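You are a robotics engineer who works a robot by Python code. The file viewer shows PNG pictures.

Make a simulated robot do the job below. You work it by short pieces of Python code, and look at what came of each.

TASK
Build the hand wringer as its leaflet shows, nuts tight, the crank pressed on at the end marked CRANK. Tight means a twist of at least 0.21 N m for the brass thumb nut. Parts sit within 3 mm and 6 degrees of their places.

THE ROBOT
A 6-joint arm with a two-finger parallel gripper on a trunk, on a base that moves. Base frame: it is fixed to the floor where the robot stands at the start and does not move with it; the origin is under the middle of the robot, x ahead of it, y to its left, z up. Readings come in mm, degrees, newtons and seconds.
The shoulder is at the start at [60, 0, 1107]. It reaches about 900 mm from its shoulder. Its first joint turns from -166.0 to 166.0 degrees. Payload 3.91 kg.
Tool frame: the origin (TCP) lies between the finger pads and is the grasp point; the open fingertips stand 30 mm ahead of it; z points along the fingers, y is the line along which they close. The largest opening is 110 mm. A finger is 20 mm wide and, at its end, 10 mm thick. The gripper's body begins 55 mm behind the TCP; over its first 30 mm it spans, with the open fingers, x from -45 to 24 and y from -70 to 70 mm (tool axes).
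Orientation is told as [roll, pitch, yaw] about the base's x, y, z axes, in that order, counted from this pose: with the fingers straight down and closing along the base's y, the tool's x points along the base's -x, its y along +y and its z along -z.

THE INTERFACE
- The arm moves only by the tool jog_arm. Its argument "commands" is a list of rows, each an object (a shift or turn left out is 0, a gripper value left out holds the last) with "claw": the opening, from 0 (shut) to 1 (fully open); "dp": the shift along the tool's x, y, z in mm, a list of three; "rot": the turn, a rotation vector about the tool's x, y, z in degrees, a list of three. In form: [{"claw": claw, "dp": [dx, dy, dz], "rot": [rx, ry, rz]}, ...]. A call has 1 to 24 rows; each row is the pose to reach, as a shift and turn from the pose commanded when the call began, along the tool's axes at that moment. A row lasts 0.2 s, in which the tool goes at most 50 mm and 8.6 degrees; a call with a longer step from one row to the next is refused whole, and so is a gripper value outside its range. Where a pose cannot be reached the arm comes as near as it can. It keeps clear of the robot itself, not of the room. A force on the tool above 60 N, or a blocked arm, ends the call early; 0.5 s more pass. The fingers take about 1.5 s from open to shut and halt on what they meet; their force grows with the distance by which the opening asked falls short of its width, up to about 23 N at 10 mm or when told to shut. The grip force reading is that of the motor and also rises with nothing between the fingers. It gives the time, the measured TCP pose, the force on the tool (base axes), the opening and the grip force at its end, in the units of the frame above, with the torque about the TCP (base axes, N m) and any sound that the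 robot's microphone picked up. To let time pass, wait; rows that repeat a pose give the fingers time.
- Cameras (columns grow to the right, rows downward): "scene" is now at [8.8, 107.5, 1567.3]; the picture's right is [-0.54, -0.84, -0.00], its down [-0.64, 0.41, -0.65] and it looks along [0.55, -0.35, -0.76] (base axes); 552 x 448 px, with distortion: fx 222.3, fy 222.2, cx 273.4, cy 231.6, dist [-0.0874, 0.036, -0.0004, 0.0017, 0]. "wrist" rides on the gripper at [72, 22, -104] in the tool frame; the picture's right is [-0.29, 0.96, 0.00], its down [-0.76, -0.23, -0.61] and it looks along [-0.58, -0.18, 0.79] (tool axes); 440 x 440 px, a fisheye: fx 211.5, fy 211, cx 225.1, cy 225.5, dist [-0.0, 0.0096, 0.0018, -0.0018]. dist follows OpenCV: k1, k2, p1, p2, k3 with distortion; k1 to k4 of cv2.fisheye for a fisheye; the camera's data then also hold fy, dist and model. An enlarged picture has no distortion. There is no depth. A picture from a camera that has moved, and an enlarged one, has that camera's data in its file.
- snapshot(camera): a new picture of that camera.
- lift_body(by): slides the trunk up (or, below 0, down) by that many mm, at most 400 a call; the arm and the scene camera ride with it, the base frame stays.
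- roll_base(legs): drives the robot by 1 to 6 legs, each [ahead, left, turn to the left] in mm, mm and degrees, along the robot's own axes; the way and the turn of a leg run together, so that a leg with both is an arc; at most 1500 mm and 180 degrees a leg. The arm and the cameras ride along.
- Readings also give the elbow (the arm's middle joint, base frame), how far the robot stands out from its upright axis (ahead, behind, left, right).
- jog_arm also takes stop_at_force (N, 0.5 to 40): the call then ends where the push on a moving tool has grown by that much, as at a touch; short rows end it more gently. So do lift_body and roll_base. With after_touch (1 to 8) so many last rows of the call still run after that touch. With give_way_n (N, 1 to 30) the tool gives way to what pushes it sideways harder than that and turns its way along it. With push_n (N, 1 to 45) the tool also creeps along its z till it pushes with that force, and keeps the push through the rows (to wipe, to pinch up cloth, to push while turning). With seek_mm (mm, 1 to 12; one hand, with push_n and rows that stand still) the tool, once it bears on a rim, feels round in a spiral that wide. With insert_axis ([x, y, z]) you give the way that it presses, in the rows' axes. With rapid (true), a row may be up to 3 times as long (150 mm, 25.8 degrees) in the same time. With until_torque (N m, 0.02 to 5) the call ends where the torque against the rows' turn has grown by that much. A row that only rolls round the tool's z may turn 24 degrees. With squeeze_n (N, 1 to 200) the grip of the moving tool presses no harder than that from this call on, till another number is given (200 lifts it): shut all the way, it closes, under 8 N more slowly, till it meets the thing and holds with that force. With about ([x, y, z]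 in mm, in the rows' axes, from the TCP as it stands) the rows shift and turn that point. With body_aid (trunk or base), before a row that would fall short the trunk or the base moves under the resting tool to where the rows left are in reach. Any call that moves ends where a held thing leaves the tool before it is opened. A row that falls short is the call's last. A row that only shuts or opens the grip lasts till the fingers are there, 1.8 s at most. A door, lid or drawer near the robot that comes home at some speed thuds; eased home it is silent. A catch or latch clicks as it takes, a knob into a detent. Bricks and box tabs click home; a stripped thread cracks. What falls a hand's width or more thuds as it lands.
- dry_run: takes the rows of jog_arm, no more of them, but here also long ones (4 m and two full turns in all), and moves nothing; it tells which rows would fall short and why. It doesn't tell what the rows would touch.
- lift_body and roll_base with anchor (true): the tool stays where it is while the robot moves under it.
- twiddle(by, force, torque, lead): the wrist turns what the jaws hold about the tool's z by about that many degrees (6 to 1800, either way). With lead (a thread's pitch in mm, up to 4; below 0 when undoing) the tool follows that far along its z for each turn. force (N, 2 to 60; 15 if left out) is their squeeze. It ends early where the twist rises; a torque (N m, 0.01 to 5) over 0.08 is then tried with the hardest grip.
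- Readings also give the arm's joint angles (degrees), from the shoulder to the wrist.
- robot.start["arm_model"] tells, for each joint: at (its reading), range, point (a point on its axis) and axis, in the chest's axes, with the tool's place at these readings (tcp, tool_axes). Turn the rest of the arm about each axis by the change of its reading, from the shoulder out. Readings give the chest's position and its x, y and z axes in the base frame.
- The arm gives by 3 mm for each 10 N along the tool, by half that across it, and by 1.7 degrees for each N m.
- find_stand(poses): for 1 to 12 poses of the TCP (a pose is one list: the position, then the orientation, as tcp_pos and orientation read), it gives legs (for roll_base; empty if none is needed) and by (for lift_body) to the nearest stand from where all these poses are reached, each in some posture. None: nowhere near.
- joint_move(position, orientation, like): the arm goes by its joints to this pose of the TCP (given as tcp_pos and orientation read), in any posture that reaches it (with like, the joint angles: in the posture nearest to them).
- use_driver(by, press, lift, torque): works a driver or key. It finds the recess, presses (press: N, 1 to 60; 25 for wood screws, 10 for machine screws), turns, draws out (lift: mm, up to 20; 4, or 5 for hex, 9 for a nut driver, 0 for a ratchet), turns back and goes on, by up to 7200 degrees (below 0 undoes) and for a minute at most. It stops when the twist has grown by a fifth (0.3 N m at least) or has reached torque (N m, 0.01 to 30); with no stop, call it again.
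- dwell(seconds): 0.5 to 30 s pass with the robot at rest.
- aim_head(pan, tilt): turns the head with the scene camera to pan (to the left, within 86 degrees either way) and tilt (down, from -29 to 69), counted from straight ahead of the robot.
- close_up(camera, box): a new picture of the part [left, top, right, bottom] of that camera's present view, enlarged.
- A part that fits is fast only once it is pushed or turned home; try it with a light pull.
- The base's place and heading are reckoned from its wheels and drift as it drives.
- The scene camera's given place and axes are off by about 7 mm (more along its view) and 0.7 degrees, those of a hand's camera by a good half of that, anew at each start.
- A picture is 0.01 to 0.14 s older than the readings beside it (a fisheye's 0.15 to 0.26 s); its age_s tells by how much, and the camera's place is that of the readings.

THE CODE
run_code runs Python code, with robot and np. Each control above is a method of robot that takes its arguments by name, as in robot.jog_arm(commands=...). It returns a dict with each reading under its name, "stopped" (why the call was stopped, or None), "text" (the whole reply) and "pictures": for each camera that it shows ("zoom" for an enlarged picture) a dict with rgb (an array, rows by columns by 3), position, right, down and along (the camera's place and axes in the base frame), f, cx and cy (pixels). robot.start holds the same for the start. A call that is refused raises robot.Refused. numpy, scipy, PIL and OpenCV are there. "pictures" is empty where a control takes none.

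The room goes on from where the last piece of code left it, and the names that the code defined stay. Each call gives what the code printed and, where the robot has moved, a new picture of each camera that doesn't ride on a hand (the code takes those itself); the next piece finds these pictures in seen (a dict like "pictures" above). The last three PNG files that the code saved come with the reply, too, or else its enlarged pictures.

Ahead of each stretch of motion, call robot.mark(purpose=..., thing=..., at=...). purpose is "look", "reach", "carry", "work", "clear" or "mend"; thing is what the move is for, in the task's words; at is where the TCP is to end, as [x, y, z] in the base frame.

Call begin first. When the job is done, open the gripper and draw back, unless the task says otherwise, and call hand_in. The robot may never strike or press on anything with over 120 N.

Request:
begin()

```text
The code runs in /workdir/runs/start0.
time_s: 0.0
tcp_pos: [-41.5, -394.7, 1170.9]
orientation: [0.0, -0.1, 0.0]
force: [0.3, -0.4, -0.3]
wrist_torque: [-0.01, 0.0, -0.02]
opening: 110.2
grasp_force: 0.2
joint angles: [104.3, 17.4, 0.0, 82.1, 0.0, 80.5, -104.3]
elbow: [39.7, -76.8, 1463.9]
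trunk travel left (down, up): [-547.0, 43.0]
robot x, y, heading: [-2.7, 0.3, -0.3]
stands out: [296.0, 296.0, 296.0, 464.0]
chest position: [-0.6, -1.2, 1106.3]
chest axes: [[1.0, 0.0, 0.0005], [0.0, 1.0, 0.0003], [-0.0005, -0.0003, 1.0]]
head pan, tilt: [-32.8, 49.5]
at 0 s; pictures: scene
```

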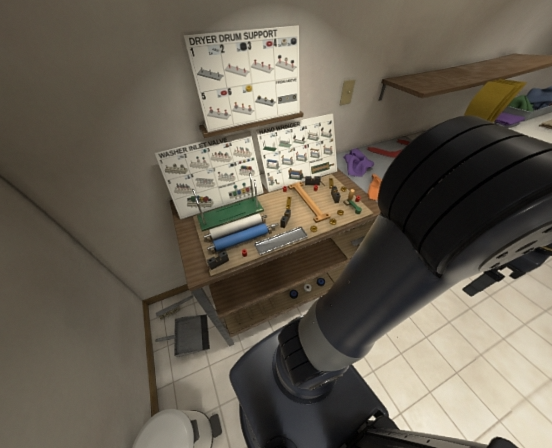

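```python
print(robot.start.keys())
print(robot.start['arm_model'])
print({k:(v if k!='rgb' else v.shape) for k,v in robot.start['pictures']['scene'].items()})
r=robot.close_up(camera='scene',box=[250,105,350,195])
print({k:(v if k!='rgb' else v.shape) for k,v in r['pictures']['zoom'].items()})
r=robot.close_up(camera='scene',box=[180,170,290,280])
r=robot.close_up(camera='scene',box=[270,160,380,260])
```

```text
dict_keys(['stopped', 'text', 'time_s', 'tcp_pos', 'orientation', 'force', 'wrist_torque', 'opening', 'grasp_force', 'joint angles', 'elbow', 'trunk travel left (down, up)', 'robot x, y, heading', 'stands out', 'chest position', 'chest axes', 'head pan, tilt', 'pictures', 'arm_model'])
{'at': [104.34, 17.38, 0.0, 82.15, 0.0, 80.46, -104.34], 'range': [[-164.0, 164.0], [-84.0, 118.0], [0.0, 0.0], [2.0, 152.0], [-164.0, 164.0], [-115.0, 115.0], [-172.0, 172.0]], 'point': [[60.5, 0.3, -165.5], [60.5, 0.4, 0.1], [52.5, -31.2, 104.4], [40.9, -77.1, 356.5], [15.8, -175.1, 309.2], [-40.0, -393.4, 271.4], [-40.1, -393.4, 201.4]], 'axis': [[-0.0005, -0.0003, -1.0], [0.9688, -0.2477, -0.0004], [0.0, 0.0, 0.0], [0.9688, -0.2477, -0.0004], [-0.2444, -0.9555, -0.1652], [0.9688, -0.2477, -0.0004], [-0.0005, -0.0004, -1.0]], 'slides': [False, False, False, False, False, False, False], 'tcp': [-40.1, -393.5, 66.4], 'tool_axes': [[-1.0, 0.0, 0.0005], [0.0, 1.0, -0.0004], [-0.0005, -0.0004, -1.0]]}
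{'position': array([   8.8,  107.5, 1567.3]), 'right': array([-5.413e-01, -8.409e-01, -5.000e-04]), 'down': array([-0.6395,  0.4121, -0.649 ]), 'along': array([ 0.5459, -0.3509, -0.7608]), 'f': 222.3, 'cx': 273.4, 'cy': 231.6, 'fy': 222.2, 'dist': array([-0.0874,  0.036 , -0.0004,  0.0017,  0.    ]), 'model': 'radial', 'age_s': 0.017, 'rgb': (448, 552, 3)}
{'position': array([   8.8,  107.5, 1567.3]), 'right': array([-5.413e-01, -8.409e-01, -5.000e-04]), 'down': array([-0.6395,  0.4121, -0.649 ]), 'along': array([ 0.5459, -0.3509, -0.7608]), 'f': 1062.3, 'cx': 145.1, 'cy': 624.8, 'age_s': 0.017, 'rgb': (449, 552, 3)}
at 0 s; pictures: 002_zoom.png, 003_zoom.png, 004_zoom.png
```

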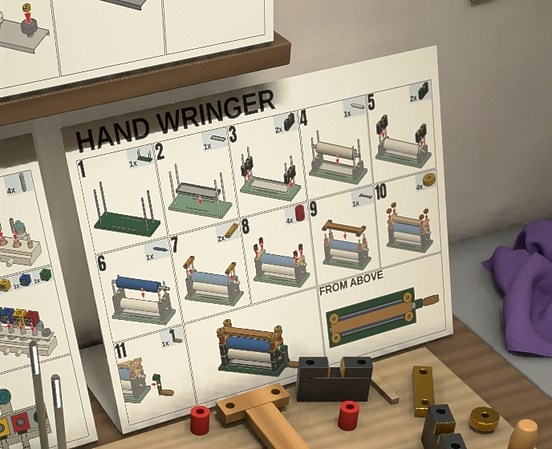

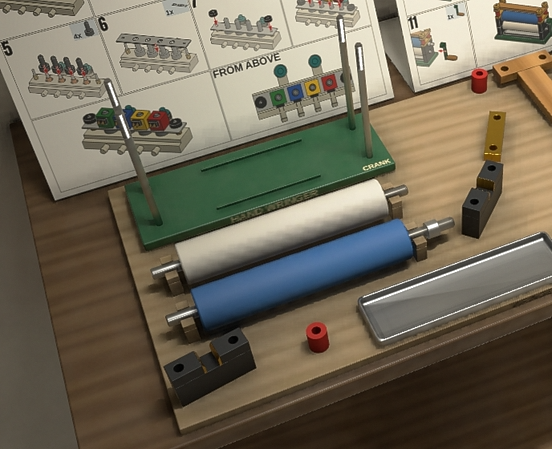

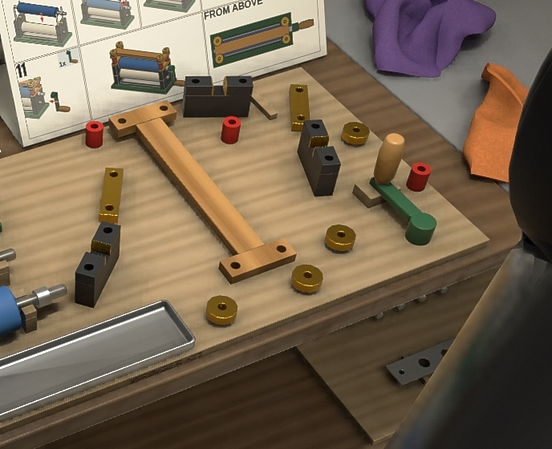

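```python
from PIL import Image
import cv2
def zoom(box,name=None,cam='scene',scale=1):
    r=robot.close_up(camera=cam,box=[float(b) for b in box])
    p=r['pictures']['zoom']
    if name:
        im=Image.fromarray(p['rgb'])
        if scale!=1: im=im.resize((int(im.width*scale),int(im.height*scale)),Image.LANCZOS)
        im.save(name)
    return p
zoom([258,118,302,156],'a.png',scale=2)
zoom([295,112,339,150],'b.png',scale=2)
zoom([262,150,338,192],'c.png',scale=2)
```

```text
at 0 s; pictures: a.png, b.png, c.png
```

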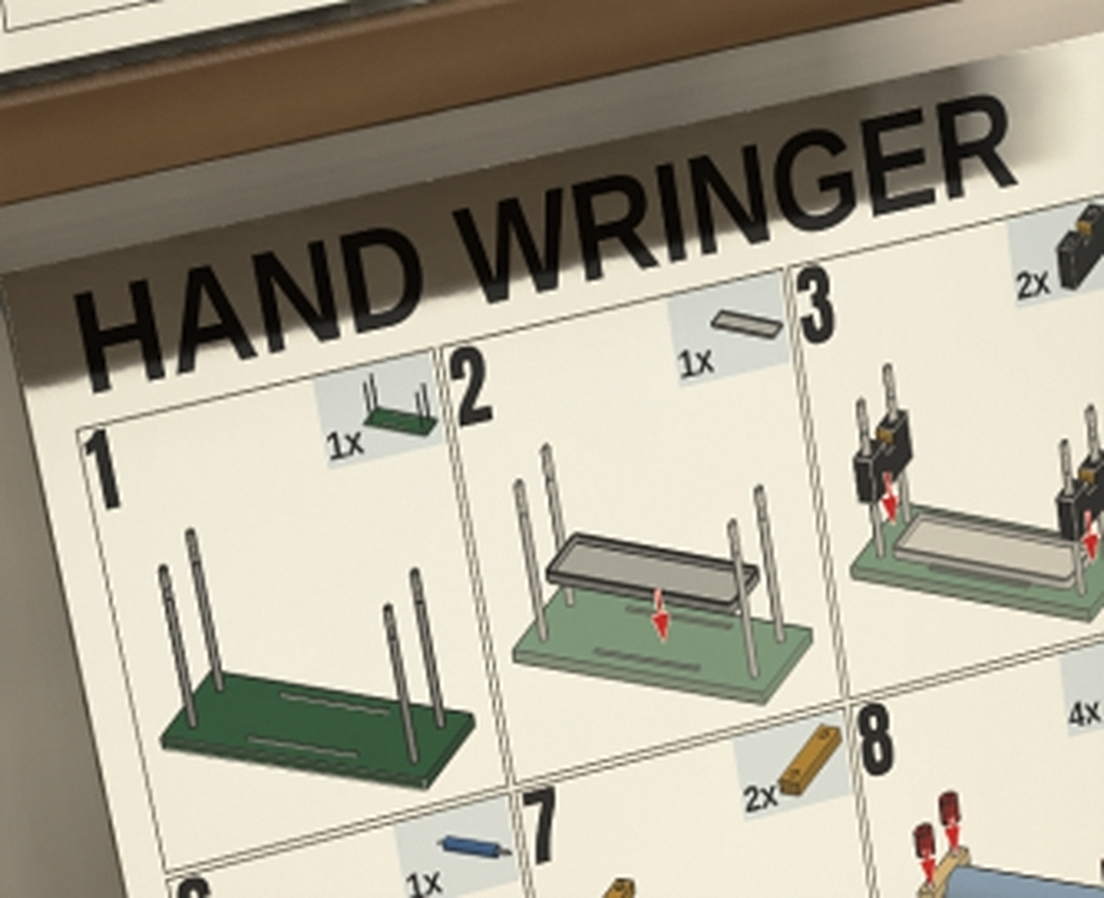

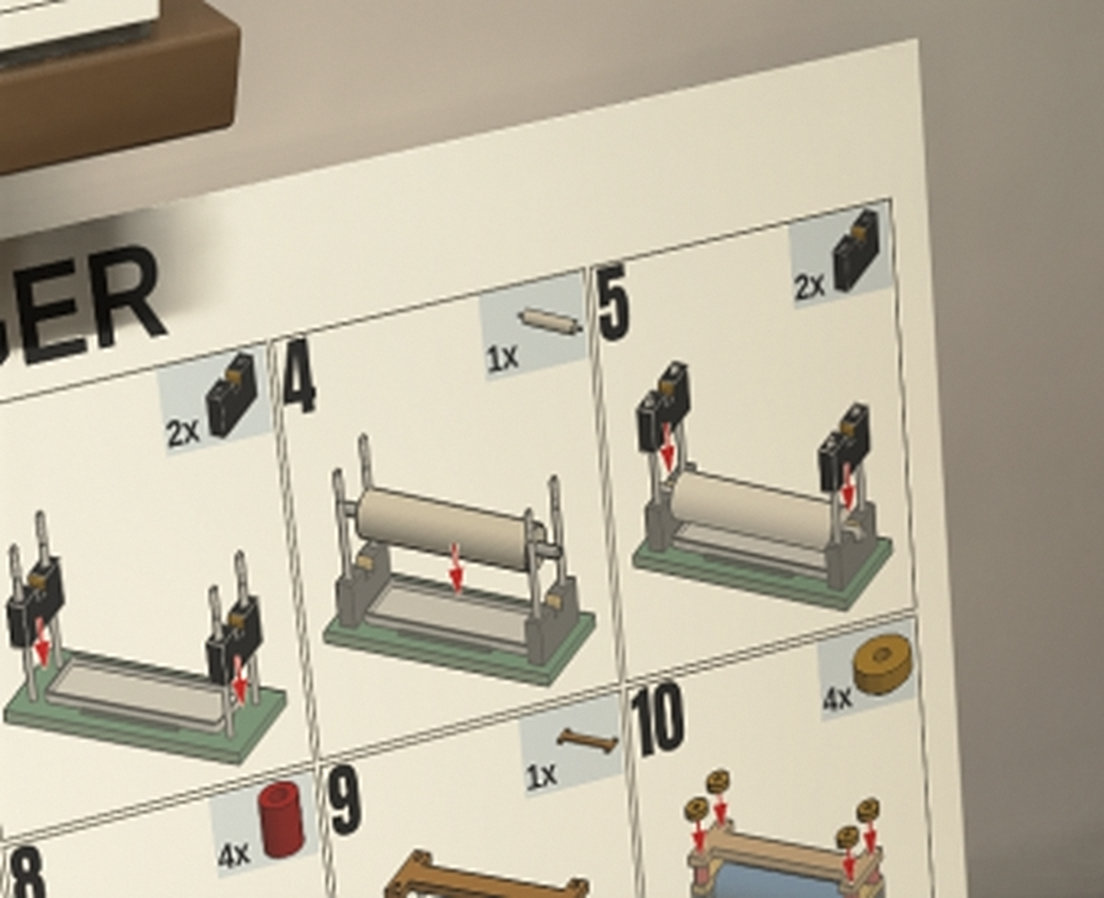

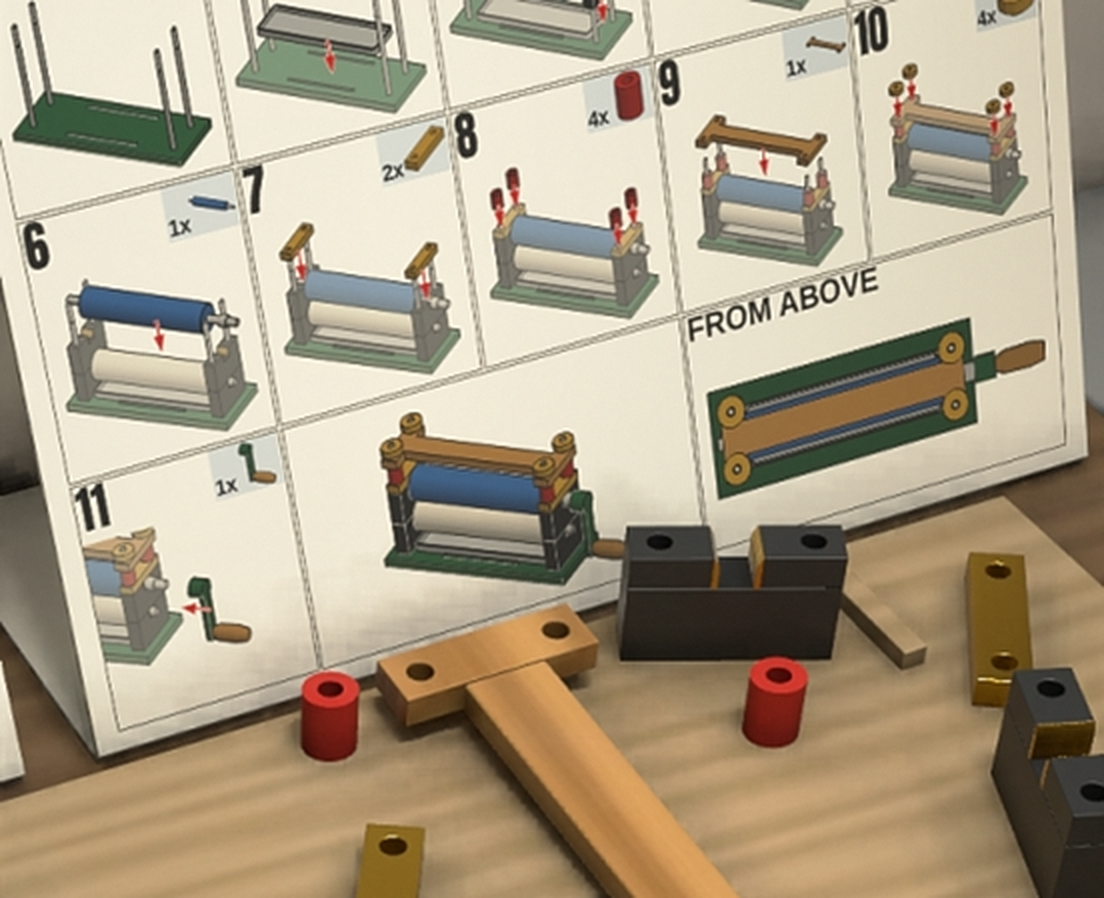

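```python
w0=robot.snapshot(camera='wrist')['pictures']['wrist']
print({k:(v if k!='rgb' else v.shape) for k,v in w0.items()})
Image.fromarray(w0['rgb']).resize((880,880),Image.LANCZOS).save('a.png')
s0=robot.snapshot(camera='scene')['pictures']['scene']
Image.fromarray(s0['rgb']).resize((1104,896),Image.LANCZOS).save('b.png')
zoom([315,170,375,225],'c.png',scale=2)
```

```text
{'position': array([-114.8, -373.1, 1274.9]), 'right': array([2.899e-01, 9.571e-01, 4.000e-04]), 'down': array([ 0.7599, -0.2305,  0.6078]), 'along': array([ 0.5818, -0.1759, -0.794 ]), 'f': 211.5, 'cx': 225.1, 'cy': 225.5, 'fy': 211.0, 'dist': array([-0.    ,  0.0096,  0.0018, -0.0018]), 'model': 'fisheye', 'age_s': 0.172, 'rgb': (440, 440, 3)}
at 0 s; pictures: a.png, b.png, c.png
```

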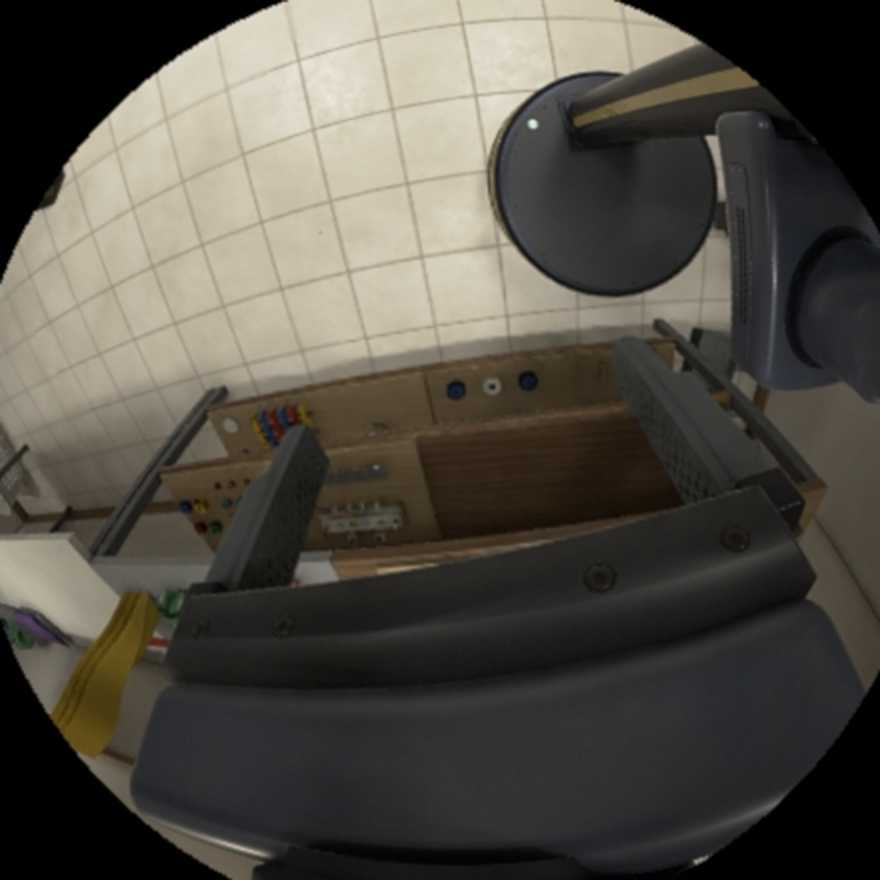

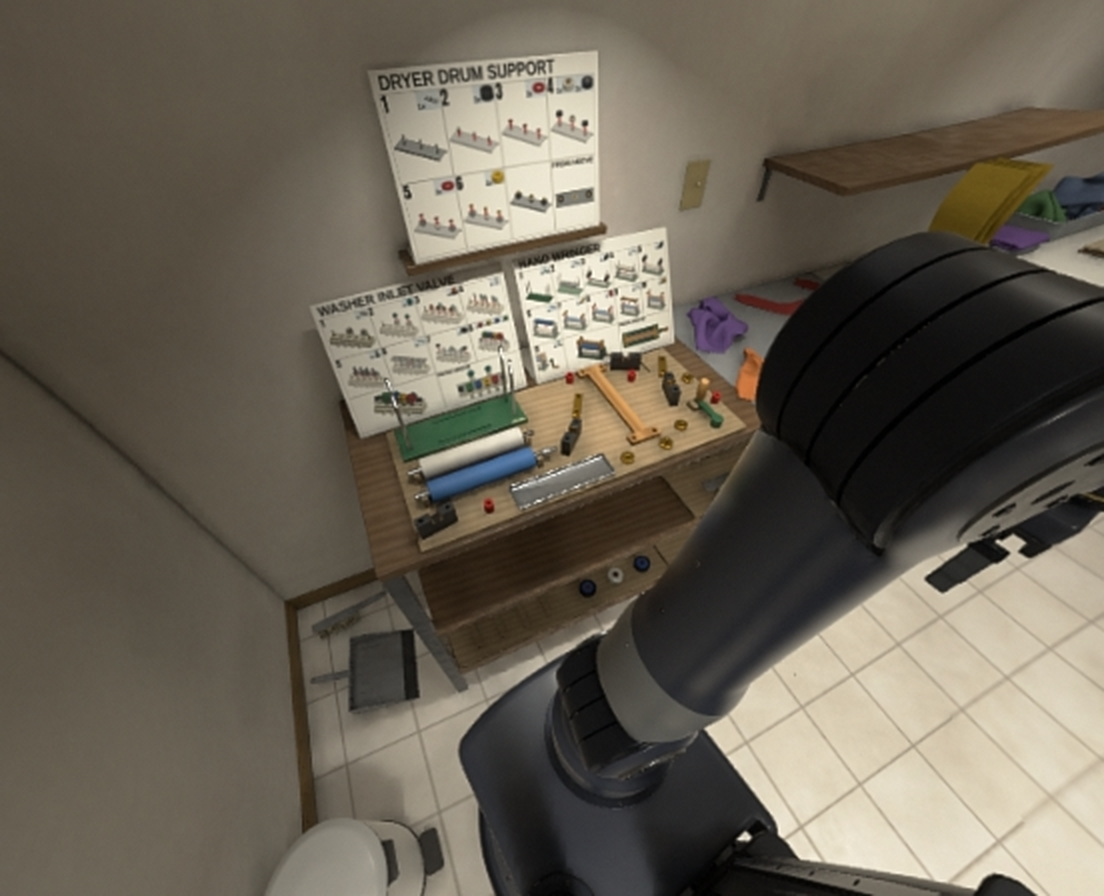

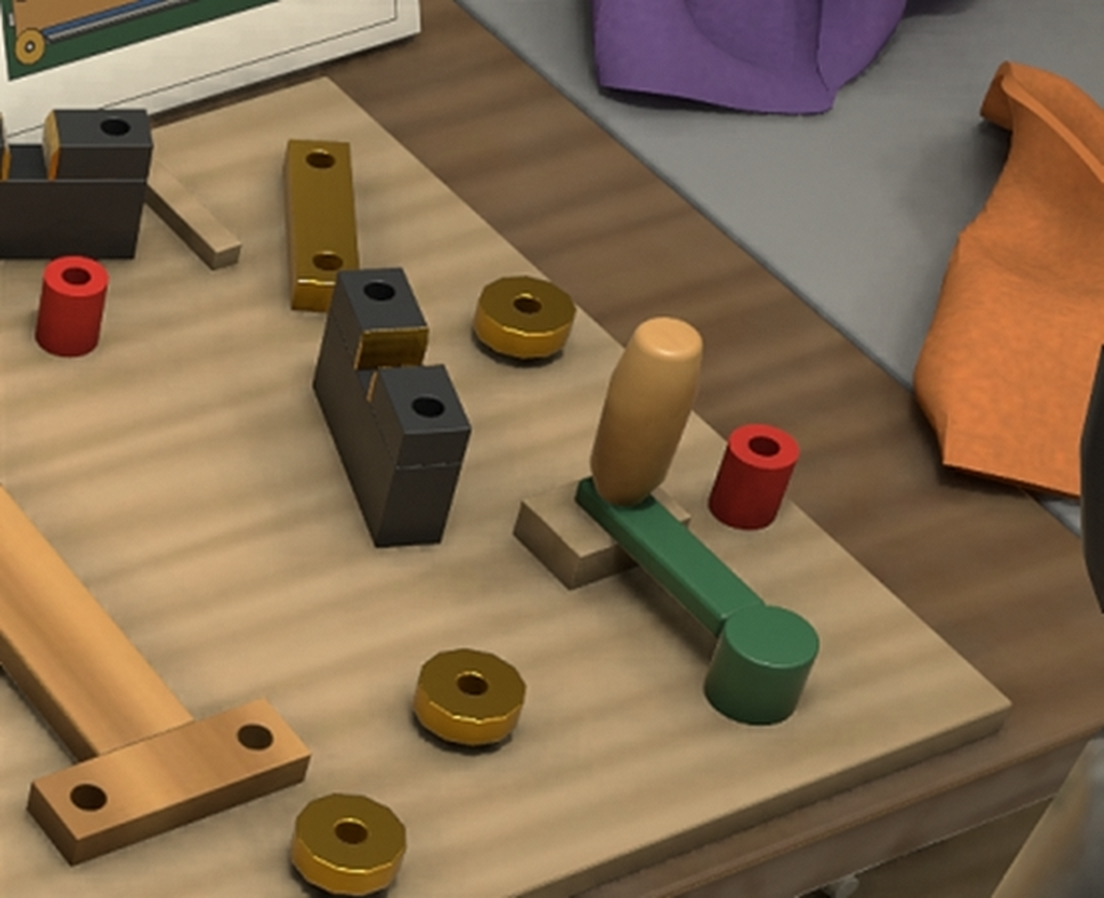

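```python
open('util.py','w').write('''
import numpy as np, cv2
from PIL import Image, ImageDraw
from scipy.spatial.transform import Rotation as Rot
def camR(p):
    R=np.array([p['right'],p['down'],p['along']],float).T
    u,s,vt=np.linalg.svd(R); return u@vt
def ray(p,u,v):
    fy=p.get('fy',p['f'])
    K=np.array([[p['f'],0,p['cx']],[0,fy,p['cy']],[0,0,1.]])
    m=p.get('model')
    if m=='fisheye':
        x=(u-p['cx'])/p['f']; y=(v-p['cy'])/fy; td=np.hypot(x,y); k=p['dist']; t=td
        for i in range(20): t=td/(1+k[0]*t**2+k[1]*t**4+k[2]*t**6+k[3]*t**8)
        d=np.array([np.sin(t)*x/td,np.sin(t)*y/td,np.cos(t)]) if td>1e-9 else np.array([0,0,1.])
    elif m=='radial':
        q=cv2.undistortPointsIter(np.array([[[u,v]]],float),K,np.array(p['dist'],float),None,None,(3,100,1e-9))[0,0]
        d=np.array([q[0],q[1],1.])
    else: d=np.array([(u-p['cx'])/p['f'],(v-p['cy'])/fy,1.])
    d=camR(p)@d
    return np.array(p['position'],float), d/np.linalg.norm(d)
def proj(p,X):
    X=np.atleast_2d(np.array(X,float)); c=(X-np.array(p['position']))@camR(p)
    fy=p.get('fy',p['f']); m=p.get('model')
    if m=='fisheye':
        r=np.hypot(c[:,0],c[:,1]); t=np.arctan2(r,c[:,2]); k=p['dist']
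        td=t*(1+k[0]*t**2+k[1]*t**4+k[2]*t**6+k[3]*t**8); x=td*c[:,0]/r; y=td*c[:,1]/r
    elif m=='radial':
        x0=c[:,0]/c[:,2]; y0=c[:,1]/c[:,2]; k=p['dist']; r2=x0**2+y0**2
        g=1+k[0]*r2+k[1]*r2**2+k[4]*r2**3
        x=x0*g+2*k[2]*x0*y0+k[3]*(r2+2*x0**2); y=y0*g+k[2]*(r2+2*y0**2)+2*k[3]*x0*y0
    else: x=c[:,0]/c[:,2]; y=c[:,1]/c[:,2]
    return np.squeeze(np.stack([p['f']*x+p['cx'],fy*y+p['cy']],1))
def onz(p,u,v,z):
    o,d=ray(p,u,v); return o+d*(z-o[2])/d[2]
def tri(rays):
    A=np.zeros((3,3)); b=np.zeros(3)
    for o,d in rays:
        M=np.eye(3)-np.outer(d,d); A+=M; b+=M@o
    X=np.linalg.solve(A,b)
    return X,[float(np.linalg.norm(np.cross(X-o,d))) for o,d in rays]
R0=np.diag([-1.,1.,-1.])
def ori2R(o): return Rot.from_euler('xyz',o,degrees=True).as_matrix()@R0
def R2ori(R): return Rot.from_matrix(R@R0.T).as_euler('xyz',degrees=True)
''')
exec(open('util.py').read())
np.set_printoptions(precision=1,suppress=True)
for a,b in [((587,588),(528,381)),((615,575),(492,386)),((641,563),(456,390)),((377,577),(822,488)),((463,688),(657,323))]:
    print(tri([ray(s0,a[0]/2-.25,a[1]/2-.25),ray(w0,b[0]/2-.25,b[1]/2-.25)]))
for z in (750,800,850,900):
    print(z,[onz(s0,u/2,v/2,z) for u,v in [(377,577),(420,550),(746,426),(663,349),(387,436)]])
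print([onz(s0,u/2,v/2,0) for u,v in [(463,688),(293,607),(308,820),(370,577)]])
```

```text
(array([ 450.9, -323.8,  263.9]), [4.495290182889263, 4.495290182889145])
(array([ 435.4, -422.1,  271.1]), [4.102892156395337, 4.102892156395511])
(array([ 422.4, -519.6,  268.5]), [2.8521947510583034, 2.8521947510582595])
(array([465.4, 169.9, 858.3]), [5.348181859386598, 5.348181859386693])
(array([450.6, 140. ,  80. ]), [7.548241032862777, 7.548241032862625])
750 [array([527.1, 181.6, 750. ]), array([538.2,  82.9, 750. ]), array([ 418.8, -782. ,  750. ]), array([ 793.9, -830.1,  750. ]), array([896.7,  27.8, 750. ])]
800 [array([495.4, 177.1, 800. ]), array([505.8,  84.4, 800. ]), array([ 393.7, -727.6,  800. ]), array([ 745.8, -772.8,  800. ]), array([842.4,  32.7, 800. ])]
850 [array([463.7, 172.6, 850. ]), array([473.4,  85.9, 850. ]), array([ 368.6, -673.2,  850. ]), array([ 697.8, -715.4,  850. ]), array([788.1,  37.6, 850. ])]
900 [array([432., 168., 900.]), array([441.1,  87.4, 900. ]), array([ 343.5, -618.7,  900. ]), array([ 649.8, -658.1,  900. ]), array([733.7,  42.5, 900. ])]
[array([464.5, 144.2,   0. ]), array([1053.4,  564.8,    0. ]), array([380.4, 679.2,   0. ]), array([1017.4,  273.2,    0. ])]
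at 0 s; pictures: none, as the robot has not moved
```

```python
zb=862
P={'rodLfront_foot':(407,449),'rodRfront_foot':(520,417),'rodRback_foot':(512,404),'white':(472,452),'blue':(483,474),'blk1':(436,520),'red1':(489,506),'tray':(562,482),'blk2':(571,438),'cap1':(578,404),'red2':(570,378),'bar':(620,403),'blk3':(626,362),'red3':(632,377),'cap2':(663,367),'blk4':(671,391),'nutA':(687,379),'red4':(716,398),'crankH':(702,398),'crankHub':(716,421),'nutB':(681,425),'nutC':(666,442),'nutD':(628,458)}
for k,(u,v) in P.items():
    X=onz(s0,u/2,v/2,zb+12); print(k,X, [round(float(np.hypot(X[0]-a,X[1]-b))) for a,b in [(130,-230),(140,-200),(125,-260)]])
zoom([150,130,270,230],'a.png',scale=2)
zoom([130,240,330,440],'b.png',scale=2)
zoom([180,175,240,235],'c.png',scale=2)
```

```text
rodLfront_foot [700.9  16.5 874. ] [622, 601, 639]
rodRfront_foot [ 654.1 -235.6  874. ] [524, 515, 530]
rodRback_foot [ 701.8 -242.1  874. ] [572, 563, 577]
white [617.5 -96.9 874. ] [505, 488, 519]
blue [551.8 -88.8 874. ] [445, 427, 460]
blk1 [501.1  36.4 874. ] [457, 432, 479]
red1 [475.9 -62.1 874. ] [384, 363, 403]
tray [ 448.9 -211.1  874. ] [319, 309, 328]
blk2 [ 538.1 -294.8  874. ] [413, 409, 415]
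cap1 [ 618.8 -370.6  874. ] [509, 508, 506]
red2 [ 707.1 -409.3  874. ] [604, 604, 601]
bar [ 568.9 -455.   874. ] [493, 499, 485]
blk3 [ 683.2 -567.5  874. ] [648, 656, 637]
red3 [ 627.9 -540.9  874. ] [587, 595, 576]
cap2 [ 616.7 -634.1  874. ] [633, 645, 618]
blk4 [ 536.5 -586.1  874. ] [540, 553, 525]
nutA [ 548.8 -651.9  874. ] [594, 609, 577]
red4 [ 459.9 -660.1  874. ] [542, 560, 522]
crankH [ 478.  -631.4  874. ] [531, 548, 512]
crankHub [ 404.8 -601.   874. ] [462, 480, 441]
nutB [ 438.5 -524.1  874. ] [426, 441, 410]
nutC [ 418.  -459.8  874. ] [368, 381, 355]
nutD [ 427.  -361.5  874. ] [325, 329, 319]
at 0 s; pictures: a.png, b.png, c.png
```

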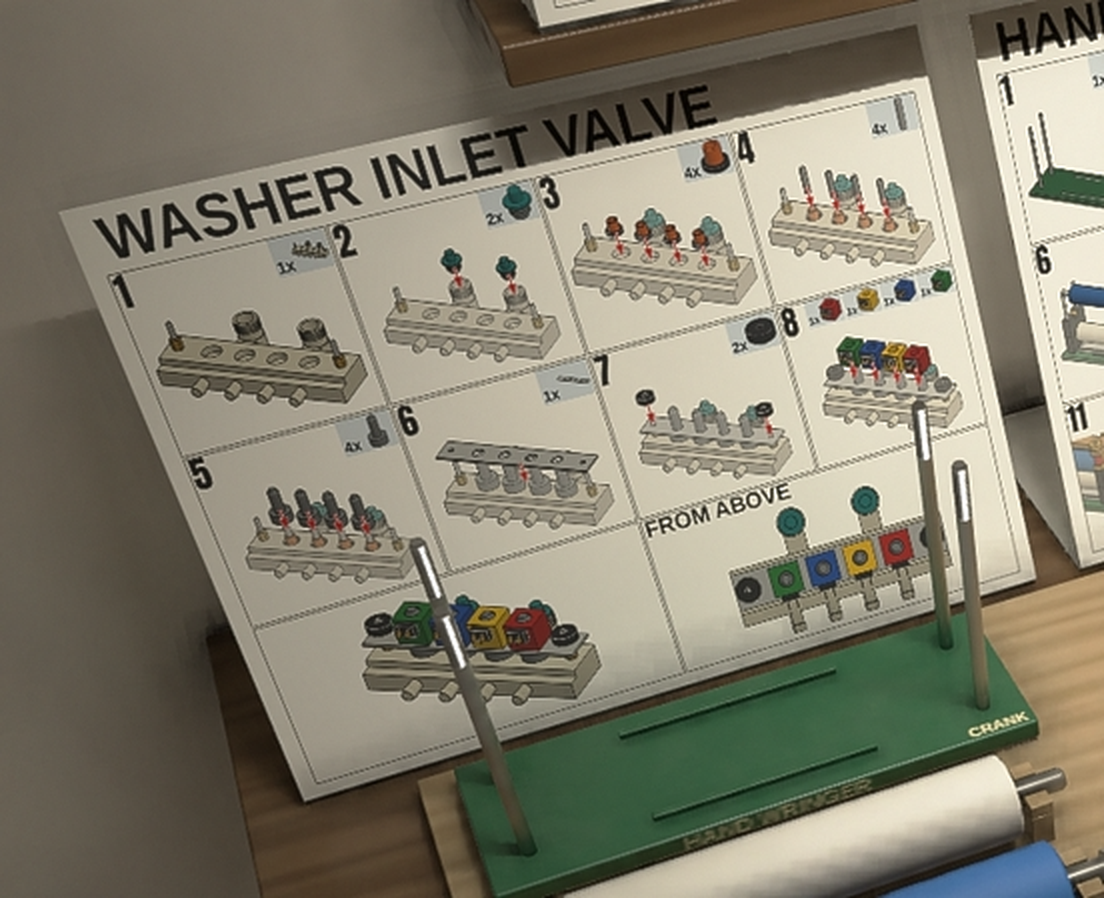

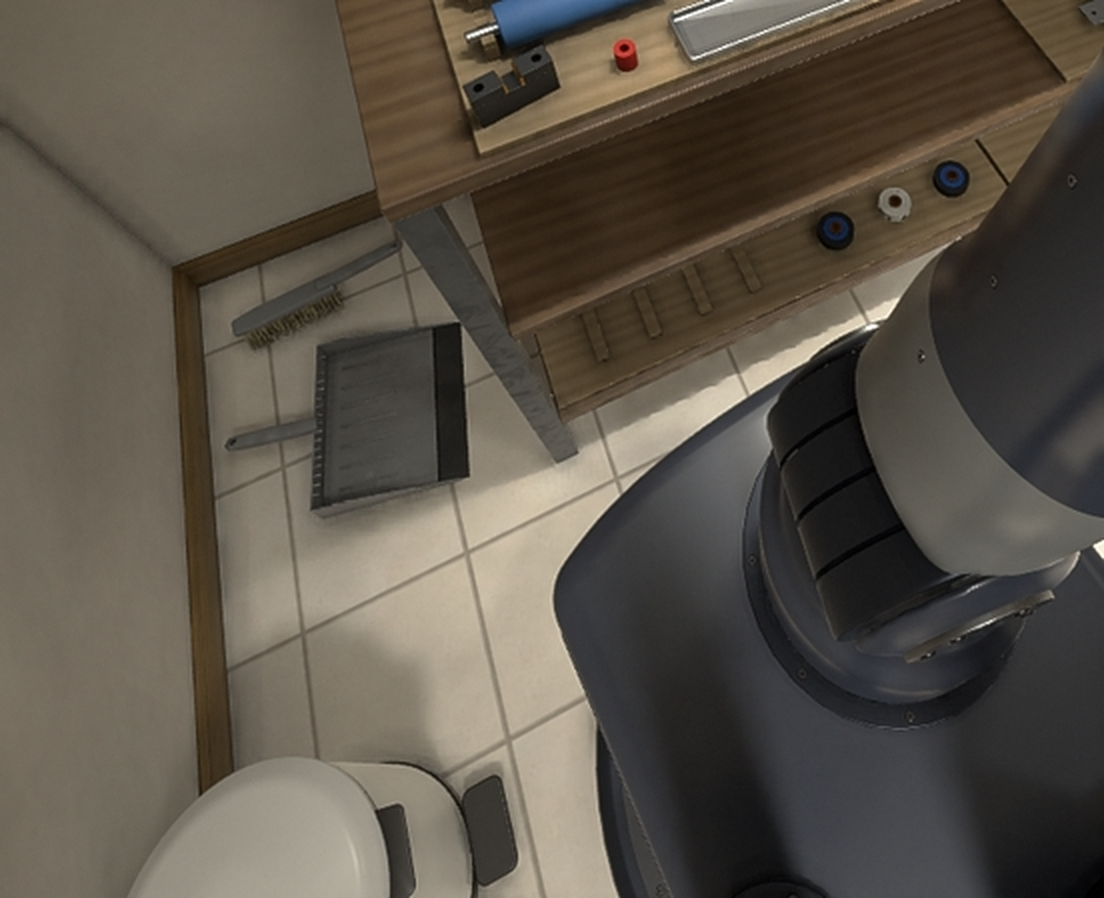

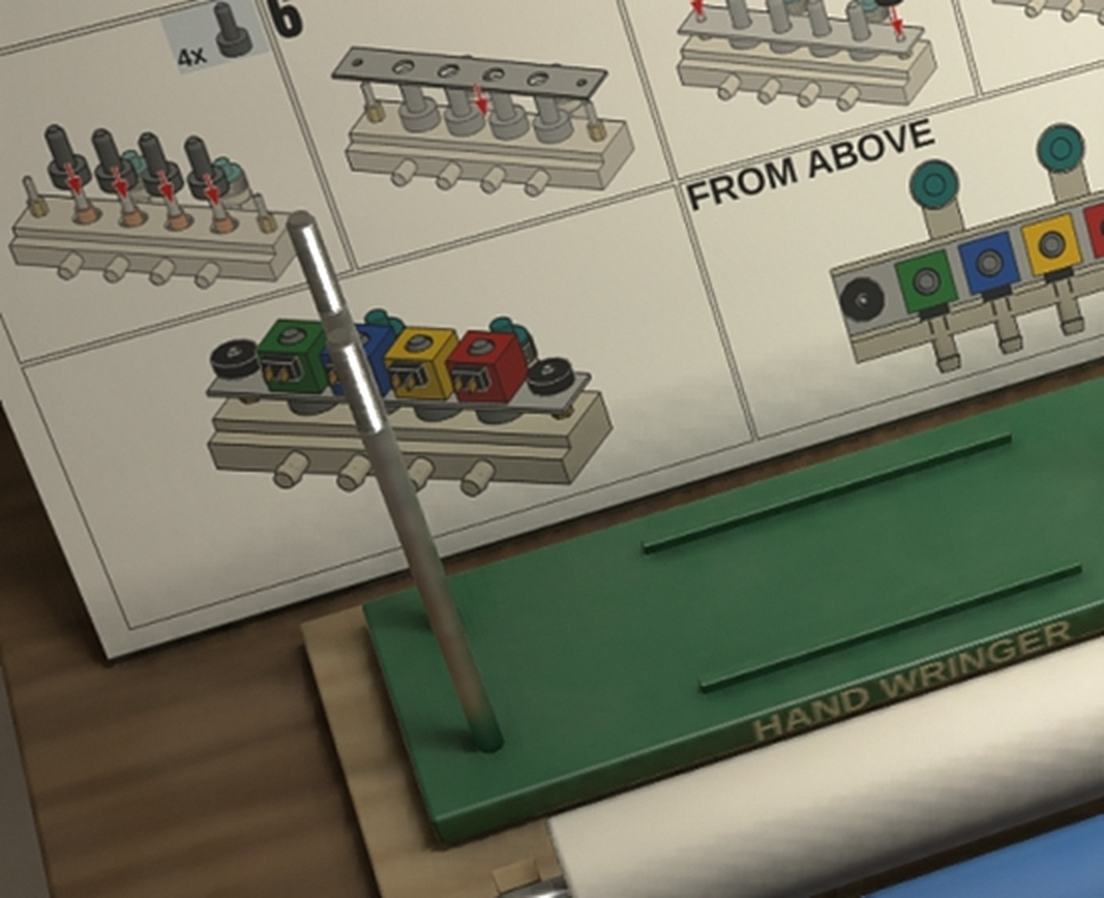

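```python
def tiles(x0,y0,x1,y1,w=92,h=74,step=0.7,cam='scene'):
    out=[]
    nx=max(1,int(np.ceil((x1-x0-w)/(w*step)))+1); ny=max(1,int(np.ceil((y1-y0-h)/(h*step)))+1)
    for a in np.linspace(x0,x1-w,nx):
        for b in np.linspace(y0,y1-h,ny):
            out.append(zoom([a,b,a+w,b+h],cam=cam))
    return out
def mosaic(ts):
    f=np.mean([t['f'] for t in ts]); 
    ext=[]
    for t in ts:
        H,W=t['rgb'].shape[:2]; ext.append([(-t['cx'])/t['f'],(-t['cy'])/t['f'],(W-1-t['cx'])/t['f'],(H-1-t['cy'])/t['f']])
    ext=np.array(ext); x0,y0=ext[:,0].min(),ext[:,1].min(); x1,y1=ext[:,2].max(),ext[:,3].max()
    W=int((x1-x0)*f)+1; H=int((y1-y0)*f)+1; cx=-x0*f; cy=-y0*f
    acc=np.zeros((H,W,3)); ws=np.zeros((H,W))
    for t in ts:
        s=f/t['f']; M=np.array([[s,0,cx-s*t['cx']],[0,s,cy-s*t['cy']]])
        h,w=t['rgb'].shape[:2]
        wt=np.outer(np.minimum(np.arange(h),np.arange(h)[::-1])+.01,np.minimum(np.arange(w),np.arange(w)[::-1])+.01).astype(np.float32)
        wi=cv2.warpAffine(wt,M,(W,H)); acc+=cv2.warpAffine(t['rgb'].astype(np.float32),M,(W,H),flags=cv2.INTER_CUBIC,borderMode=cv2.BORDER_REPLICATE)*wi[...,None]; ws+=wi
    m={k:ts[0][k] for k in ('position','right','down','along')}
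    m.update(f=f,cx=cx,cy=cy,rgb=np.clip(acc/np.maximum(ws,1e-6)[...,None],0,255).astype(np.uint8)); return m
T0=tiles(150,110,385,285); print(len(T0),[round(t['f']) for t in T0],T0[0]['along'],T0[-1]['along'])
M0=mosaic(T0); print(M0['rgb'].shape)
Image.fromarray(M0['rgb']).save('a.png')
zoom([255,210,285,236],'b.png',scale=1.5)
def toolR(z,x):
    z=np.array(z,float); z/=np.linalg.norm(z); x=np.array(x,float); x-=z*(x@z); x/=np.linalg.norm(x); return np.array([x,np.cross(z,x),z]).T
Rc=toolR([0.15,0.99,0],[0,0,1]); print(R2ori(Rc))
poses=[[750,10,1060,0,0,-10],[750,10,1000,0,0,170],[683,-567,890,0,0,-30],[617,-634,892,0,0,-30],[449,-211,892,0,0,-10],[670,-290,950,*R2ori(Rc)],[660,-360,950,*R2ori(Rc)]]
print(robot.find_stand(poses=[[float(a) for a in p] for p in poses])['text'])
```

```text
12 [1256, 1273, 1278, 1282, 1310, 1315, 1292, 1316, 1321, 1273, 1294, 1298] [ 0.5 -0.4 -0.8] [ 0.5 -0.4 -0.8]
(1065, 1425, 3)
solution.py:74: UserWarning: Gimbal lock detected. Setting third angle to zero since it is not possible to uniquely determine all angles.
[98.6 90.   0. ]
legs: None
by: None
at 0 s; pictures: scene, a.png, b.png
```

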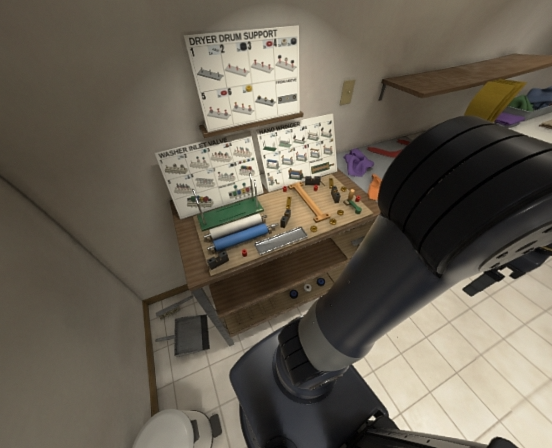

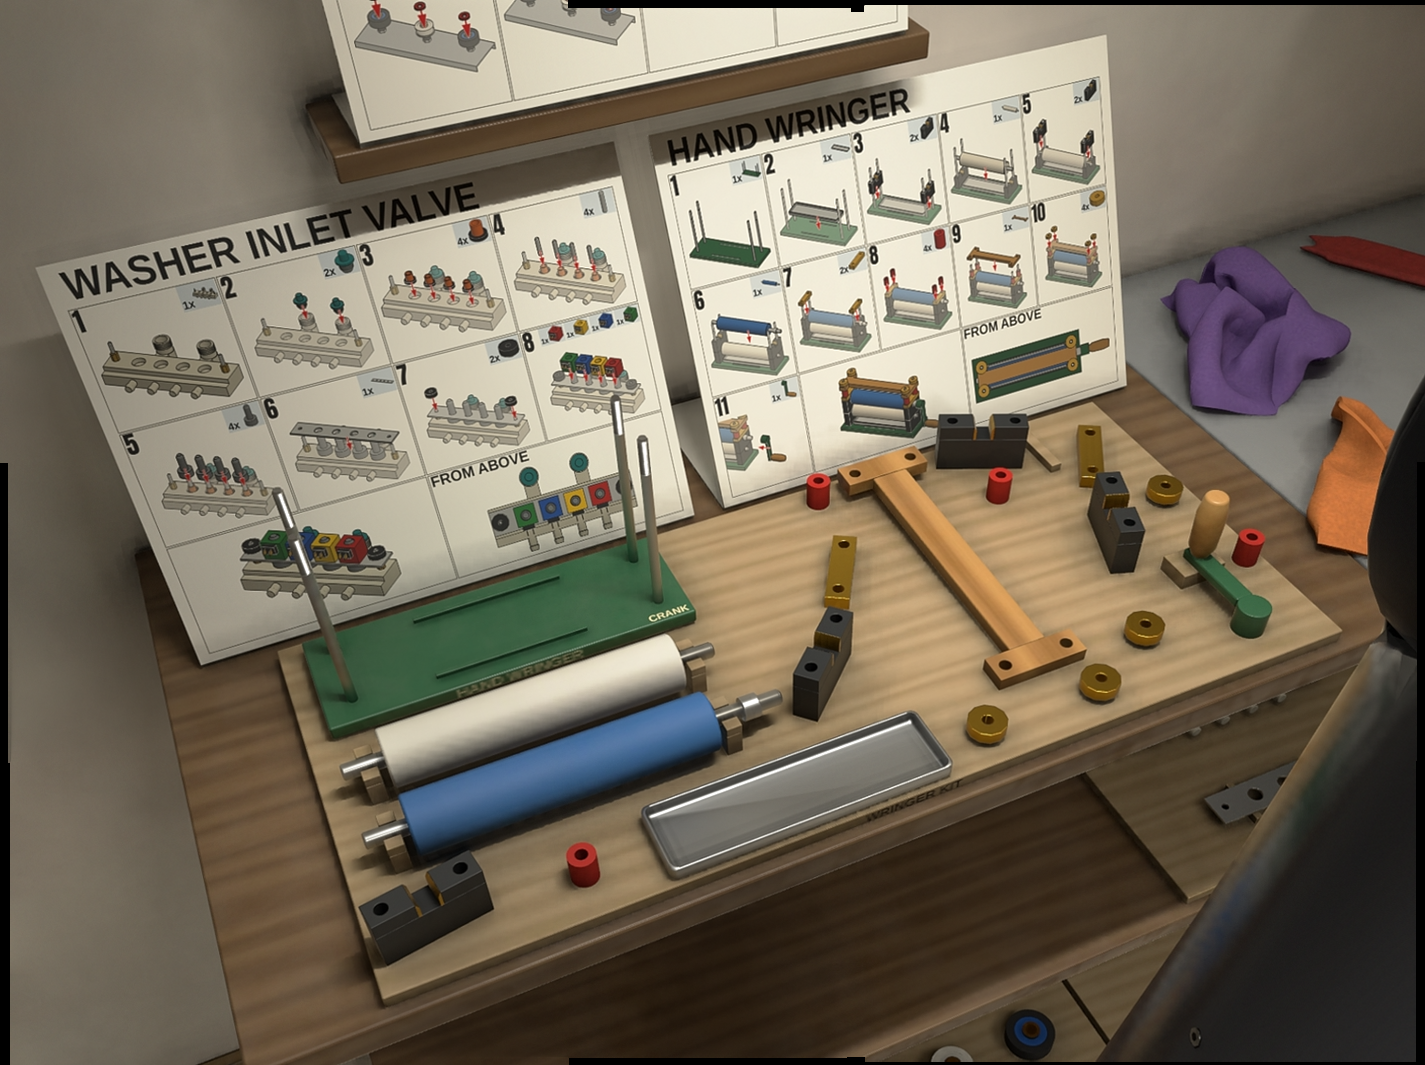

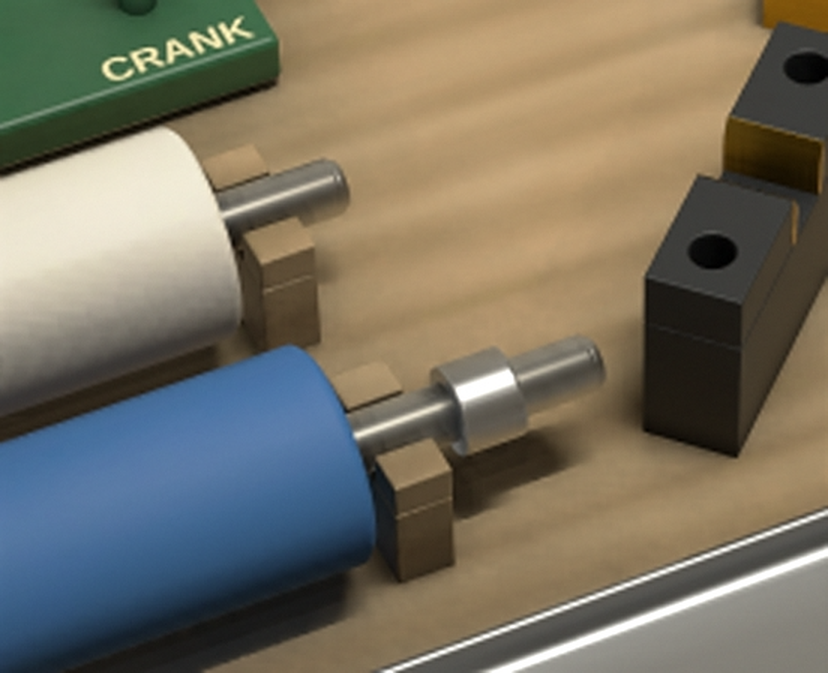

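```python
import warnings; warnings.filterwarnings('ignore')
from scipy.optimize import least_squares
AM=robot.start['arm_model']
JI=[0,1,3,4,5,6]
def fk(q,chest=(0,0,0),head=0):
    R=np.eye(3); t=np.zeros(3); pts=[]
    for i,a in zip(JI,q):
        ax=np.array(AM['axis'][i]); pt=np.array(AM['point'][i])
        pts.append(R@pt+t)
        Ri=Rot.from_rotvec(ax/np.linalg.norm(ax)*np.radians(a-AM['at'][i])).as_matrix()
        t=t+R@(pt-Ri@pt); R=R@Ri
    p=R@np.array(AM['tcp'])+t; Rt=R@np.array(AM['tool_axes']).T
    Rh=Rot.from_euler('z',head,degrees=True).as_matrix()
    return Rh@p+chest,Rh@Rt,[Rh@a+chest for a in pts]
LO=np.array([AM['range'][i][0] for i in JI]); HI=np.array([AM['range'][i][1] for i in JI])
def ik(p,R,chest,head,q0):
    def f(q):
        a,b,_=fk(q,chest,head); return np.r_[a-p,Rot.from_matrix(b@R.T).as_rotvec()*300]
    s=least_squares(f,np.clip(q0,LO+.1,HI-.1),bounds=(LO,HI)); return s.x,np.linalg.norm(s.fun)
print(np.array(AM['point']))
for chest,head in [((80,-203,1106),-8),((80,-203,1150),-8),((80,-203,1000),-8)]:
    print(chest)
    for p in poses:
        R=ori2R(p[3:])
        q,e=ik(np.array(p[:3]),R,np.array(chest),head,np.array([0,50,50,0,80,0]) if abs(p[4])<10 else np.array([20,60,50,-70,100,0]))
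        print(np.array(p),q,round(e,1))
for sub in ([0,2,3,4],[0,4],[5,6],[1]):
    print(sub,robot.find_stand(poses=[[float(a) for a in poses[i]] for i in sub])['text'].replace('\n',' '))
```

```text
[[  60.5    0.3 -165.5]
 [  60.5    0.4    0.1]
 [  52.5  -31.2  104.4]
 [  40.9  -77.1  356.5]
 [  15.8 -175.1  309.2]
 [ -40.  -393.4  271.4]
 [ -40.1 -393.4  201.4]]
(80, -203, 1106)
[ 750   10 1060    0    0  -10] [-27.9  63.6  26.4   0.   90.   29.9] 0.0
[ 750   10 1000    0    0  170] [ -27.9   66.    32.     0.    82.  -150.1] 0.0
[ 683 -567  890    0    0  -30] [25.2 74.1 35.2  0.  70.7 -3.2] 0.0
[ 617 -634  892    0    0  -30] [ 33.5  71.7  40.    0.   68.3 -11.6] 0.0
[ 449 -211  892    0    0  -10] [ -8.   37.  118.2   0.   24.8  10. ] 0.0
[ 670.  -290.   950.    98.6   90.     0. ] [ 21.4  79.1  54.8  75.3 104.9  44.2] 0.0
[ 660.  -360.   950.    98.6   90.     0. ] [ 27.7  82.7  45.5  72.4 111.   48.4] 0.0
(80, -203, 1150)
[ 750   10 1060    0    0  -10] [-27.9  65.1  30.9   0.   84.   29.9] 0.0
[ 750   10 1000    0    0  170] [ -27.9   68.7   34.3    0.    76.9 -150.1] 0.0
[ 683 -567  890    0    0  -30] [25.2 78.5 34.2  0.  67.3 -3.2] 0.0
[ 617 -634  892    0    0  -30] [ 33.5  76.   39.1   0.   64.8 -11.6] 0.0
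[ 449 -211  892    0    0  -10] [ -8.   45.4 117.4   0.   17.2  10. ] 0.0
[ 670.  -290.   950.    98.6   90.     0. ] [ 21.4  85.   50.7  74.8 104.4  42.4] 0.0
[ 660.  -360.   950.    98.6   90.     0. ] [ 27.7  88.8  41.   71.9 110.5  47. ] 0.0
(80, -203, 1000)
[ 750   10 1060    0    0  -10] [-27.9  66.8   2.    0.  111.   29.9] 1.6
[ 750   10 1000    0    0  170] [ -27.9   63.3   19.1    0.    97.6 -150.1] 0.0
[ 683 -567  890    0    0  -30] [25.2 66.3 32.2  0.  81.6 -3.2] 0.0
[ 617 -634  892    0    0  -30] [ 33.6  63.6  37.1   0.   79.3 -11.6] 0.0
[ 449 -211  892    0    0  -10] [ -8.   19.  115.5   0.   45.5  10. ] 0.0
[ 670.  -290.   950.    98.6   90.     0. ] [ 21.4  66.2  60.3  77.3 106.6  51.6] 0.0
[ 660.  -360.   950.    98.6   90.     0. ] [ 27.7  70.1  51.5  75.  112.8  55.3] 0.0
[0, 2, 3, 4] legs: None by: None
[0, 4] legs: [[150.0, 75.0, 0.0]] by: 0.0
[5, 6] legs: [[75.0, -300.0, 0.0]] by: -100.0
[1] legs: [[75.0, 0.0, 0.0]] by: 0.0
at 0 s; pictures: scene
```

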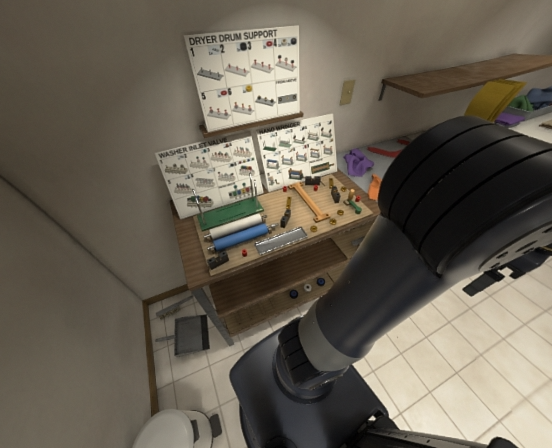

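```python
ST=dict(robot.start)
def cur(): return np.array(ST['tcp_pos'],float),ori2R(ST['orientation'])
def row(p,R,p0,R0_,claw=None):
    d={'dp':[float(a) for a in R0_.T@(np.array(p)-p0)],'rot':[float(a) for a in Rot.from_matrix(R0_.T@R).as_rotvec(degrees=True)]}
    if claw is not None: d['claw']=float(claw)
    return d
def Rz(a): return Rot.from_euler('z',a,degrees=True).as_matrix()
p0,Rr=cur()
ch=np.array([80,-203,0.]); 
for p in poses:
    pp=Rz(8)@(np.array(p[:3])-ch); R=Rz(8)@ori2R(p[3:])
    r=robot.dry_run(commands=[row([450,-250,1150],ori2R([0,0,0]),p0,Rr),row(pp,R,p0,Rr)])
    print(pp,r['text'])
```

```text
[ 633.8  304.2 1060. ] every row is in reach
[ 633.8  304.2 1000. ] every row is in reach
[ 647.8 -276.5  890. ] every row is in reach
[ 591.8 -352.1  892. ] every row is in reach
[366.5  43.4 892. ] every row is in reach
[596.4  -4.  950. ] every row is in reach
[596.2 -74.8 950. ] would fall short: row 2 (row 2: joint 5 at its end (1 is at the shoulder); short by 93.0 mm and 37.0 degrees; another posture of the arm reaches the last pose; with body_aid the robot looks for a place from which the rows are in reach)
at 0 s; pictures: scene
```

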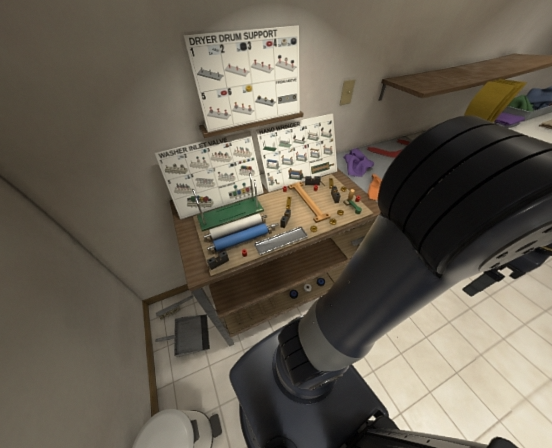

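```python
robot.mark(purpose='reach',thing='hand wringer kit on the bench',at=[-17,-600,1171])
r=robot.roll_base(legs=[[92,-208,-7.7]]); ST=r
print(r['text'])
```

```text
time_s: 2.0
tcp_pos: [-16.8, -595.0, 1173.6]
orientation: [0.1, -0.1, -7.6]
force: [-0.6, 0.4, 0.1]
wrist_torque: [-0.02, -0.01, 0.0]
opening: 110.2
grasp_force: 0.1
joint angles: [104.3, 17.4, 0.0, 82.1, 0.0, 80.5, -104.3]
elbow: [107.4, -291.1, 1462.2]
trunk travel left (down, up): [-547.0, 43.0]
robot x, y, heading: [76.7, -209.8, -7.5]
stands out: [296.0, 296.0, 296.0, 464.0]
chest position: [75.2, -209.7, 1106.0]
chest axes: [[0.9912, -0.1327, 0.0005], [0.1327, 0.9912, 0.0004], [-0.0005, -0.0004, 1.0]]
head pan, tilt: [-32.8, 49.5]
at 2 s; pictures: scene
```

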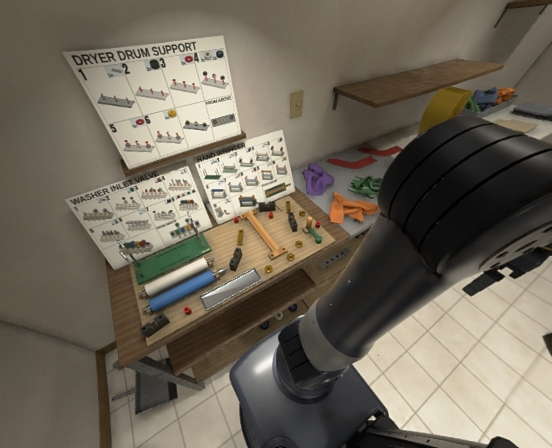

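```python
s1=seen['scene']; print(s1['position'],s1['along'])
T1=tiles(95,160,345,350); M1=mosaic(T1); print(M1['rgb'].shape,M1['f'])
Image.fromarray(M1['rgb']).save('a.png')
```

```text
[  99.3 -104.4 1567.3] [ 0.5 -0.4 -0.8]
(1169, 1510, 3) 1275.56875
at 2 s; pictures: a.png
```

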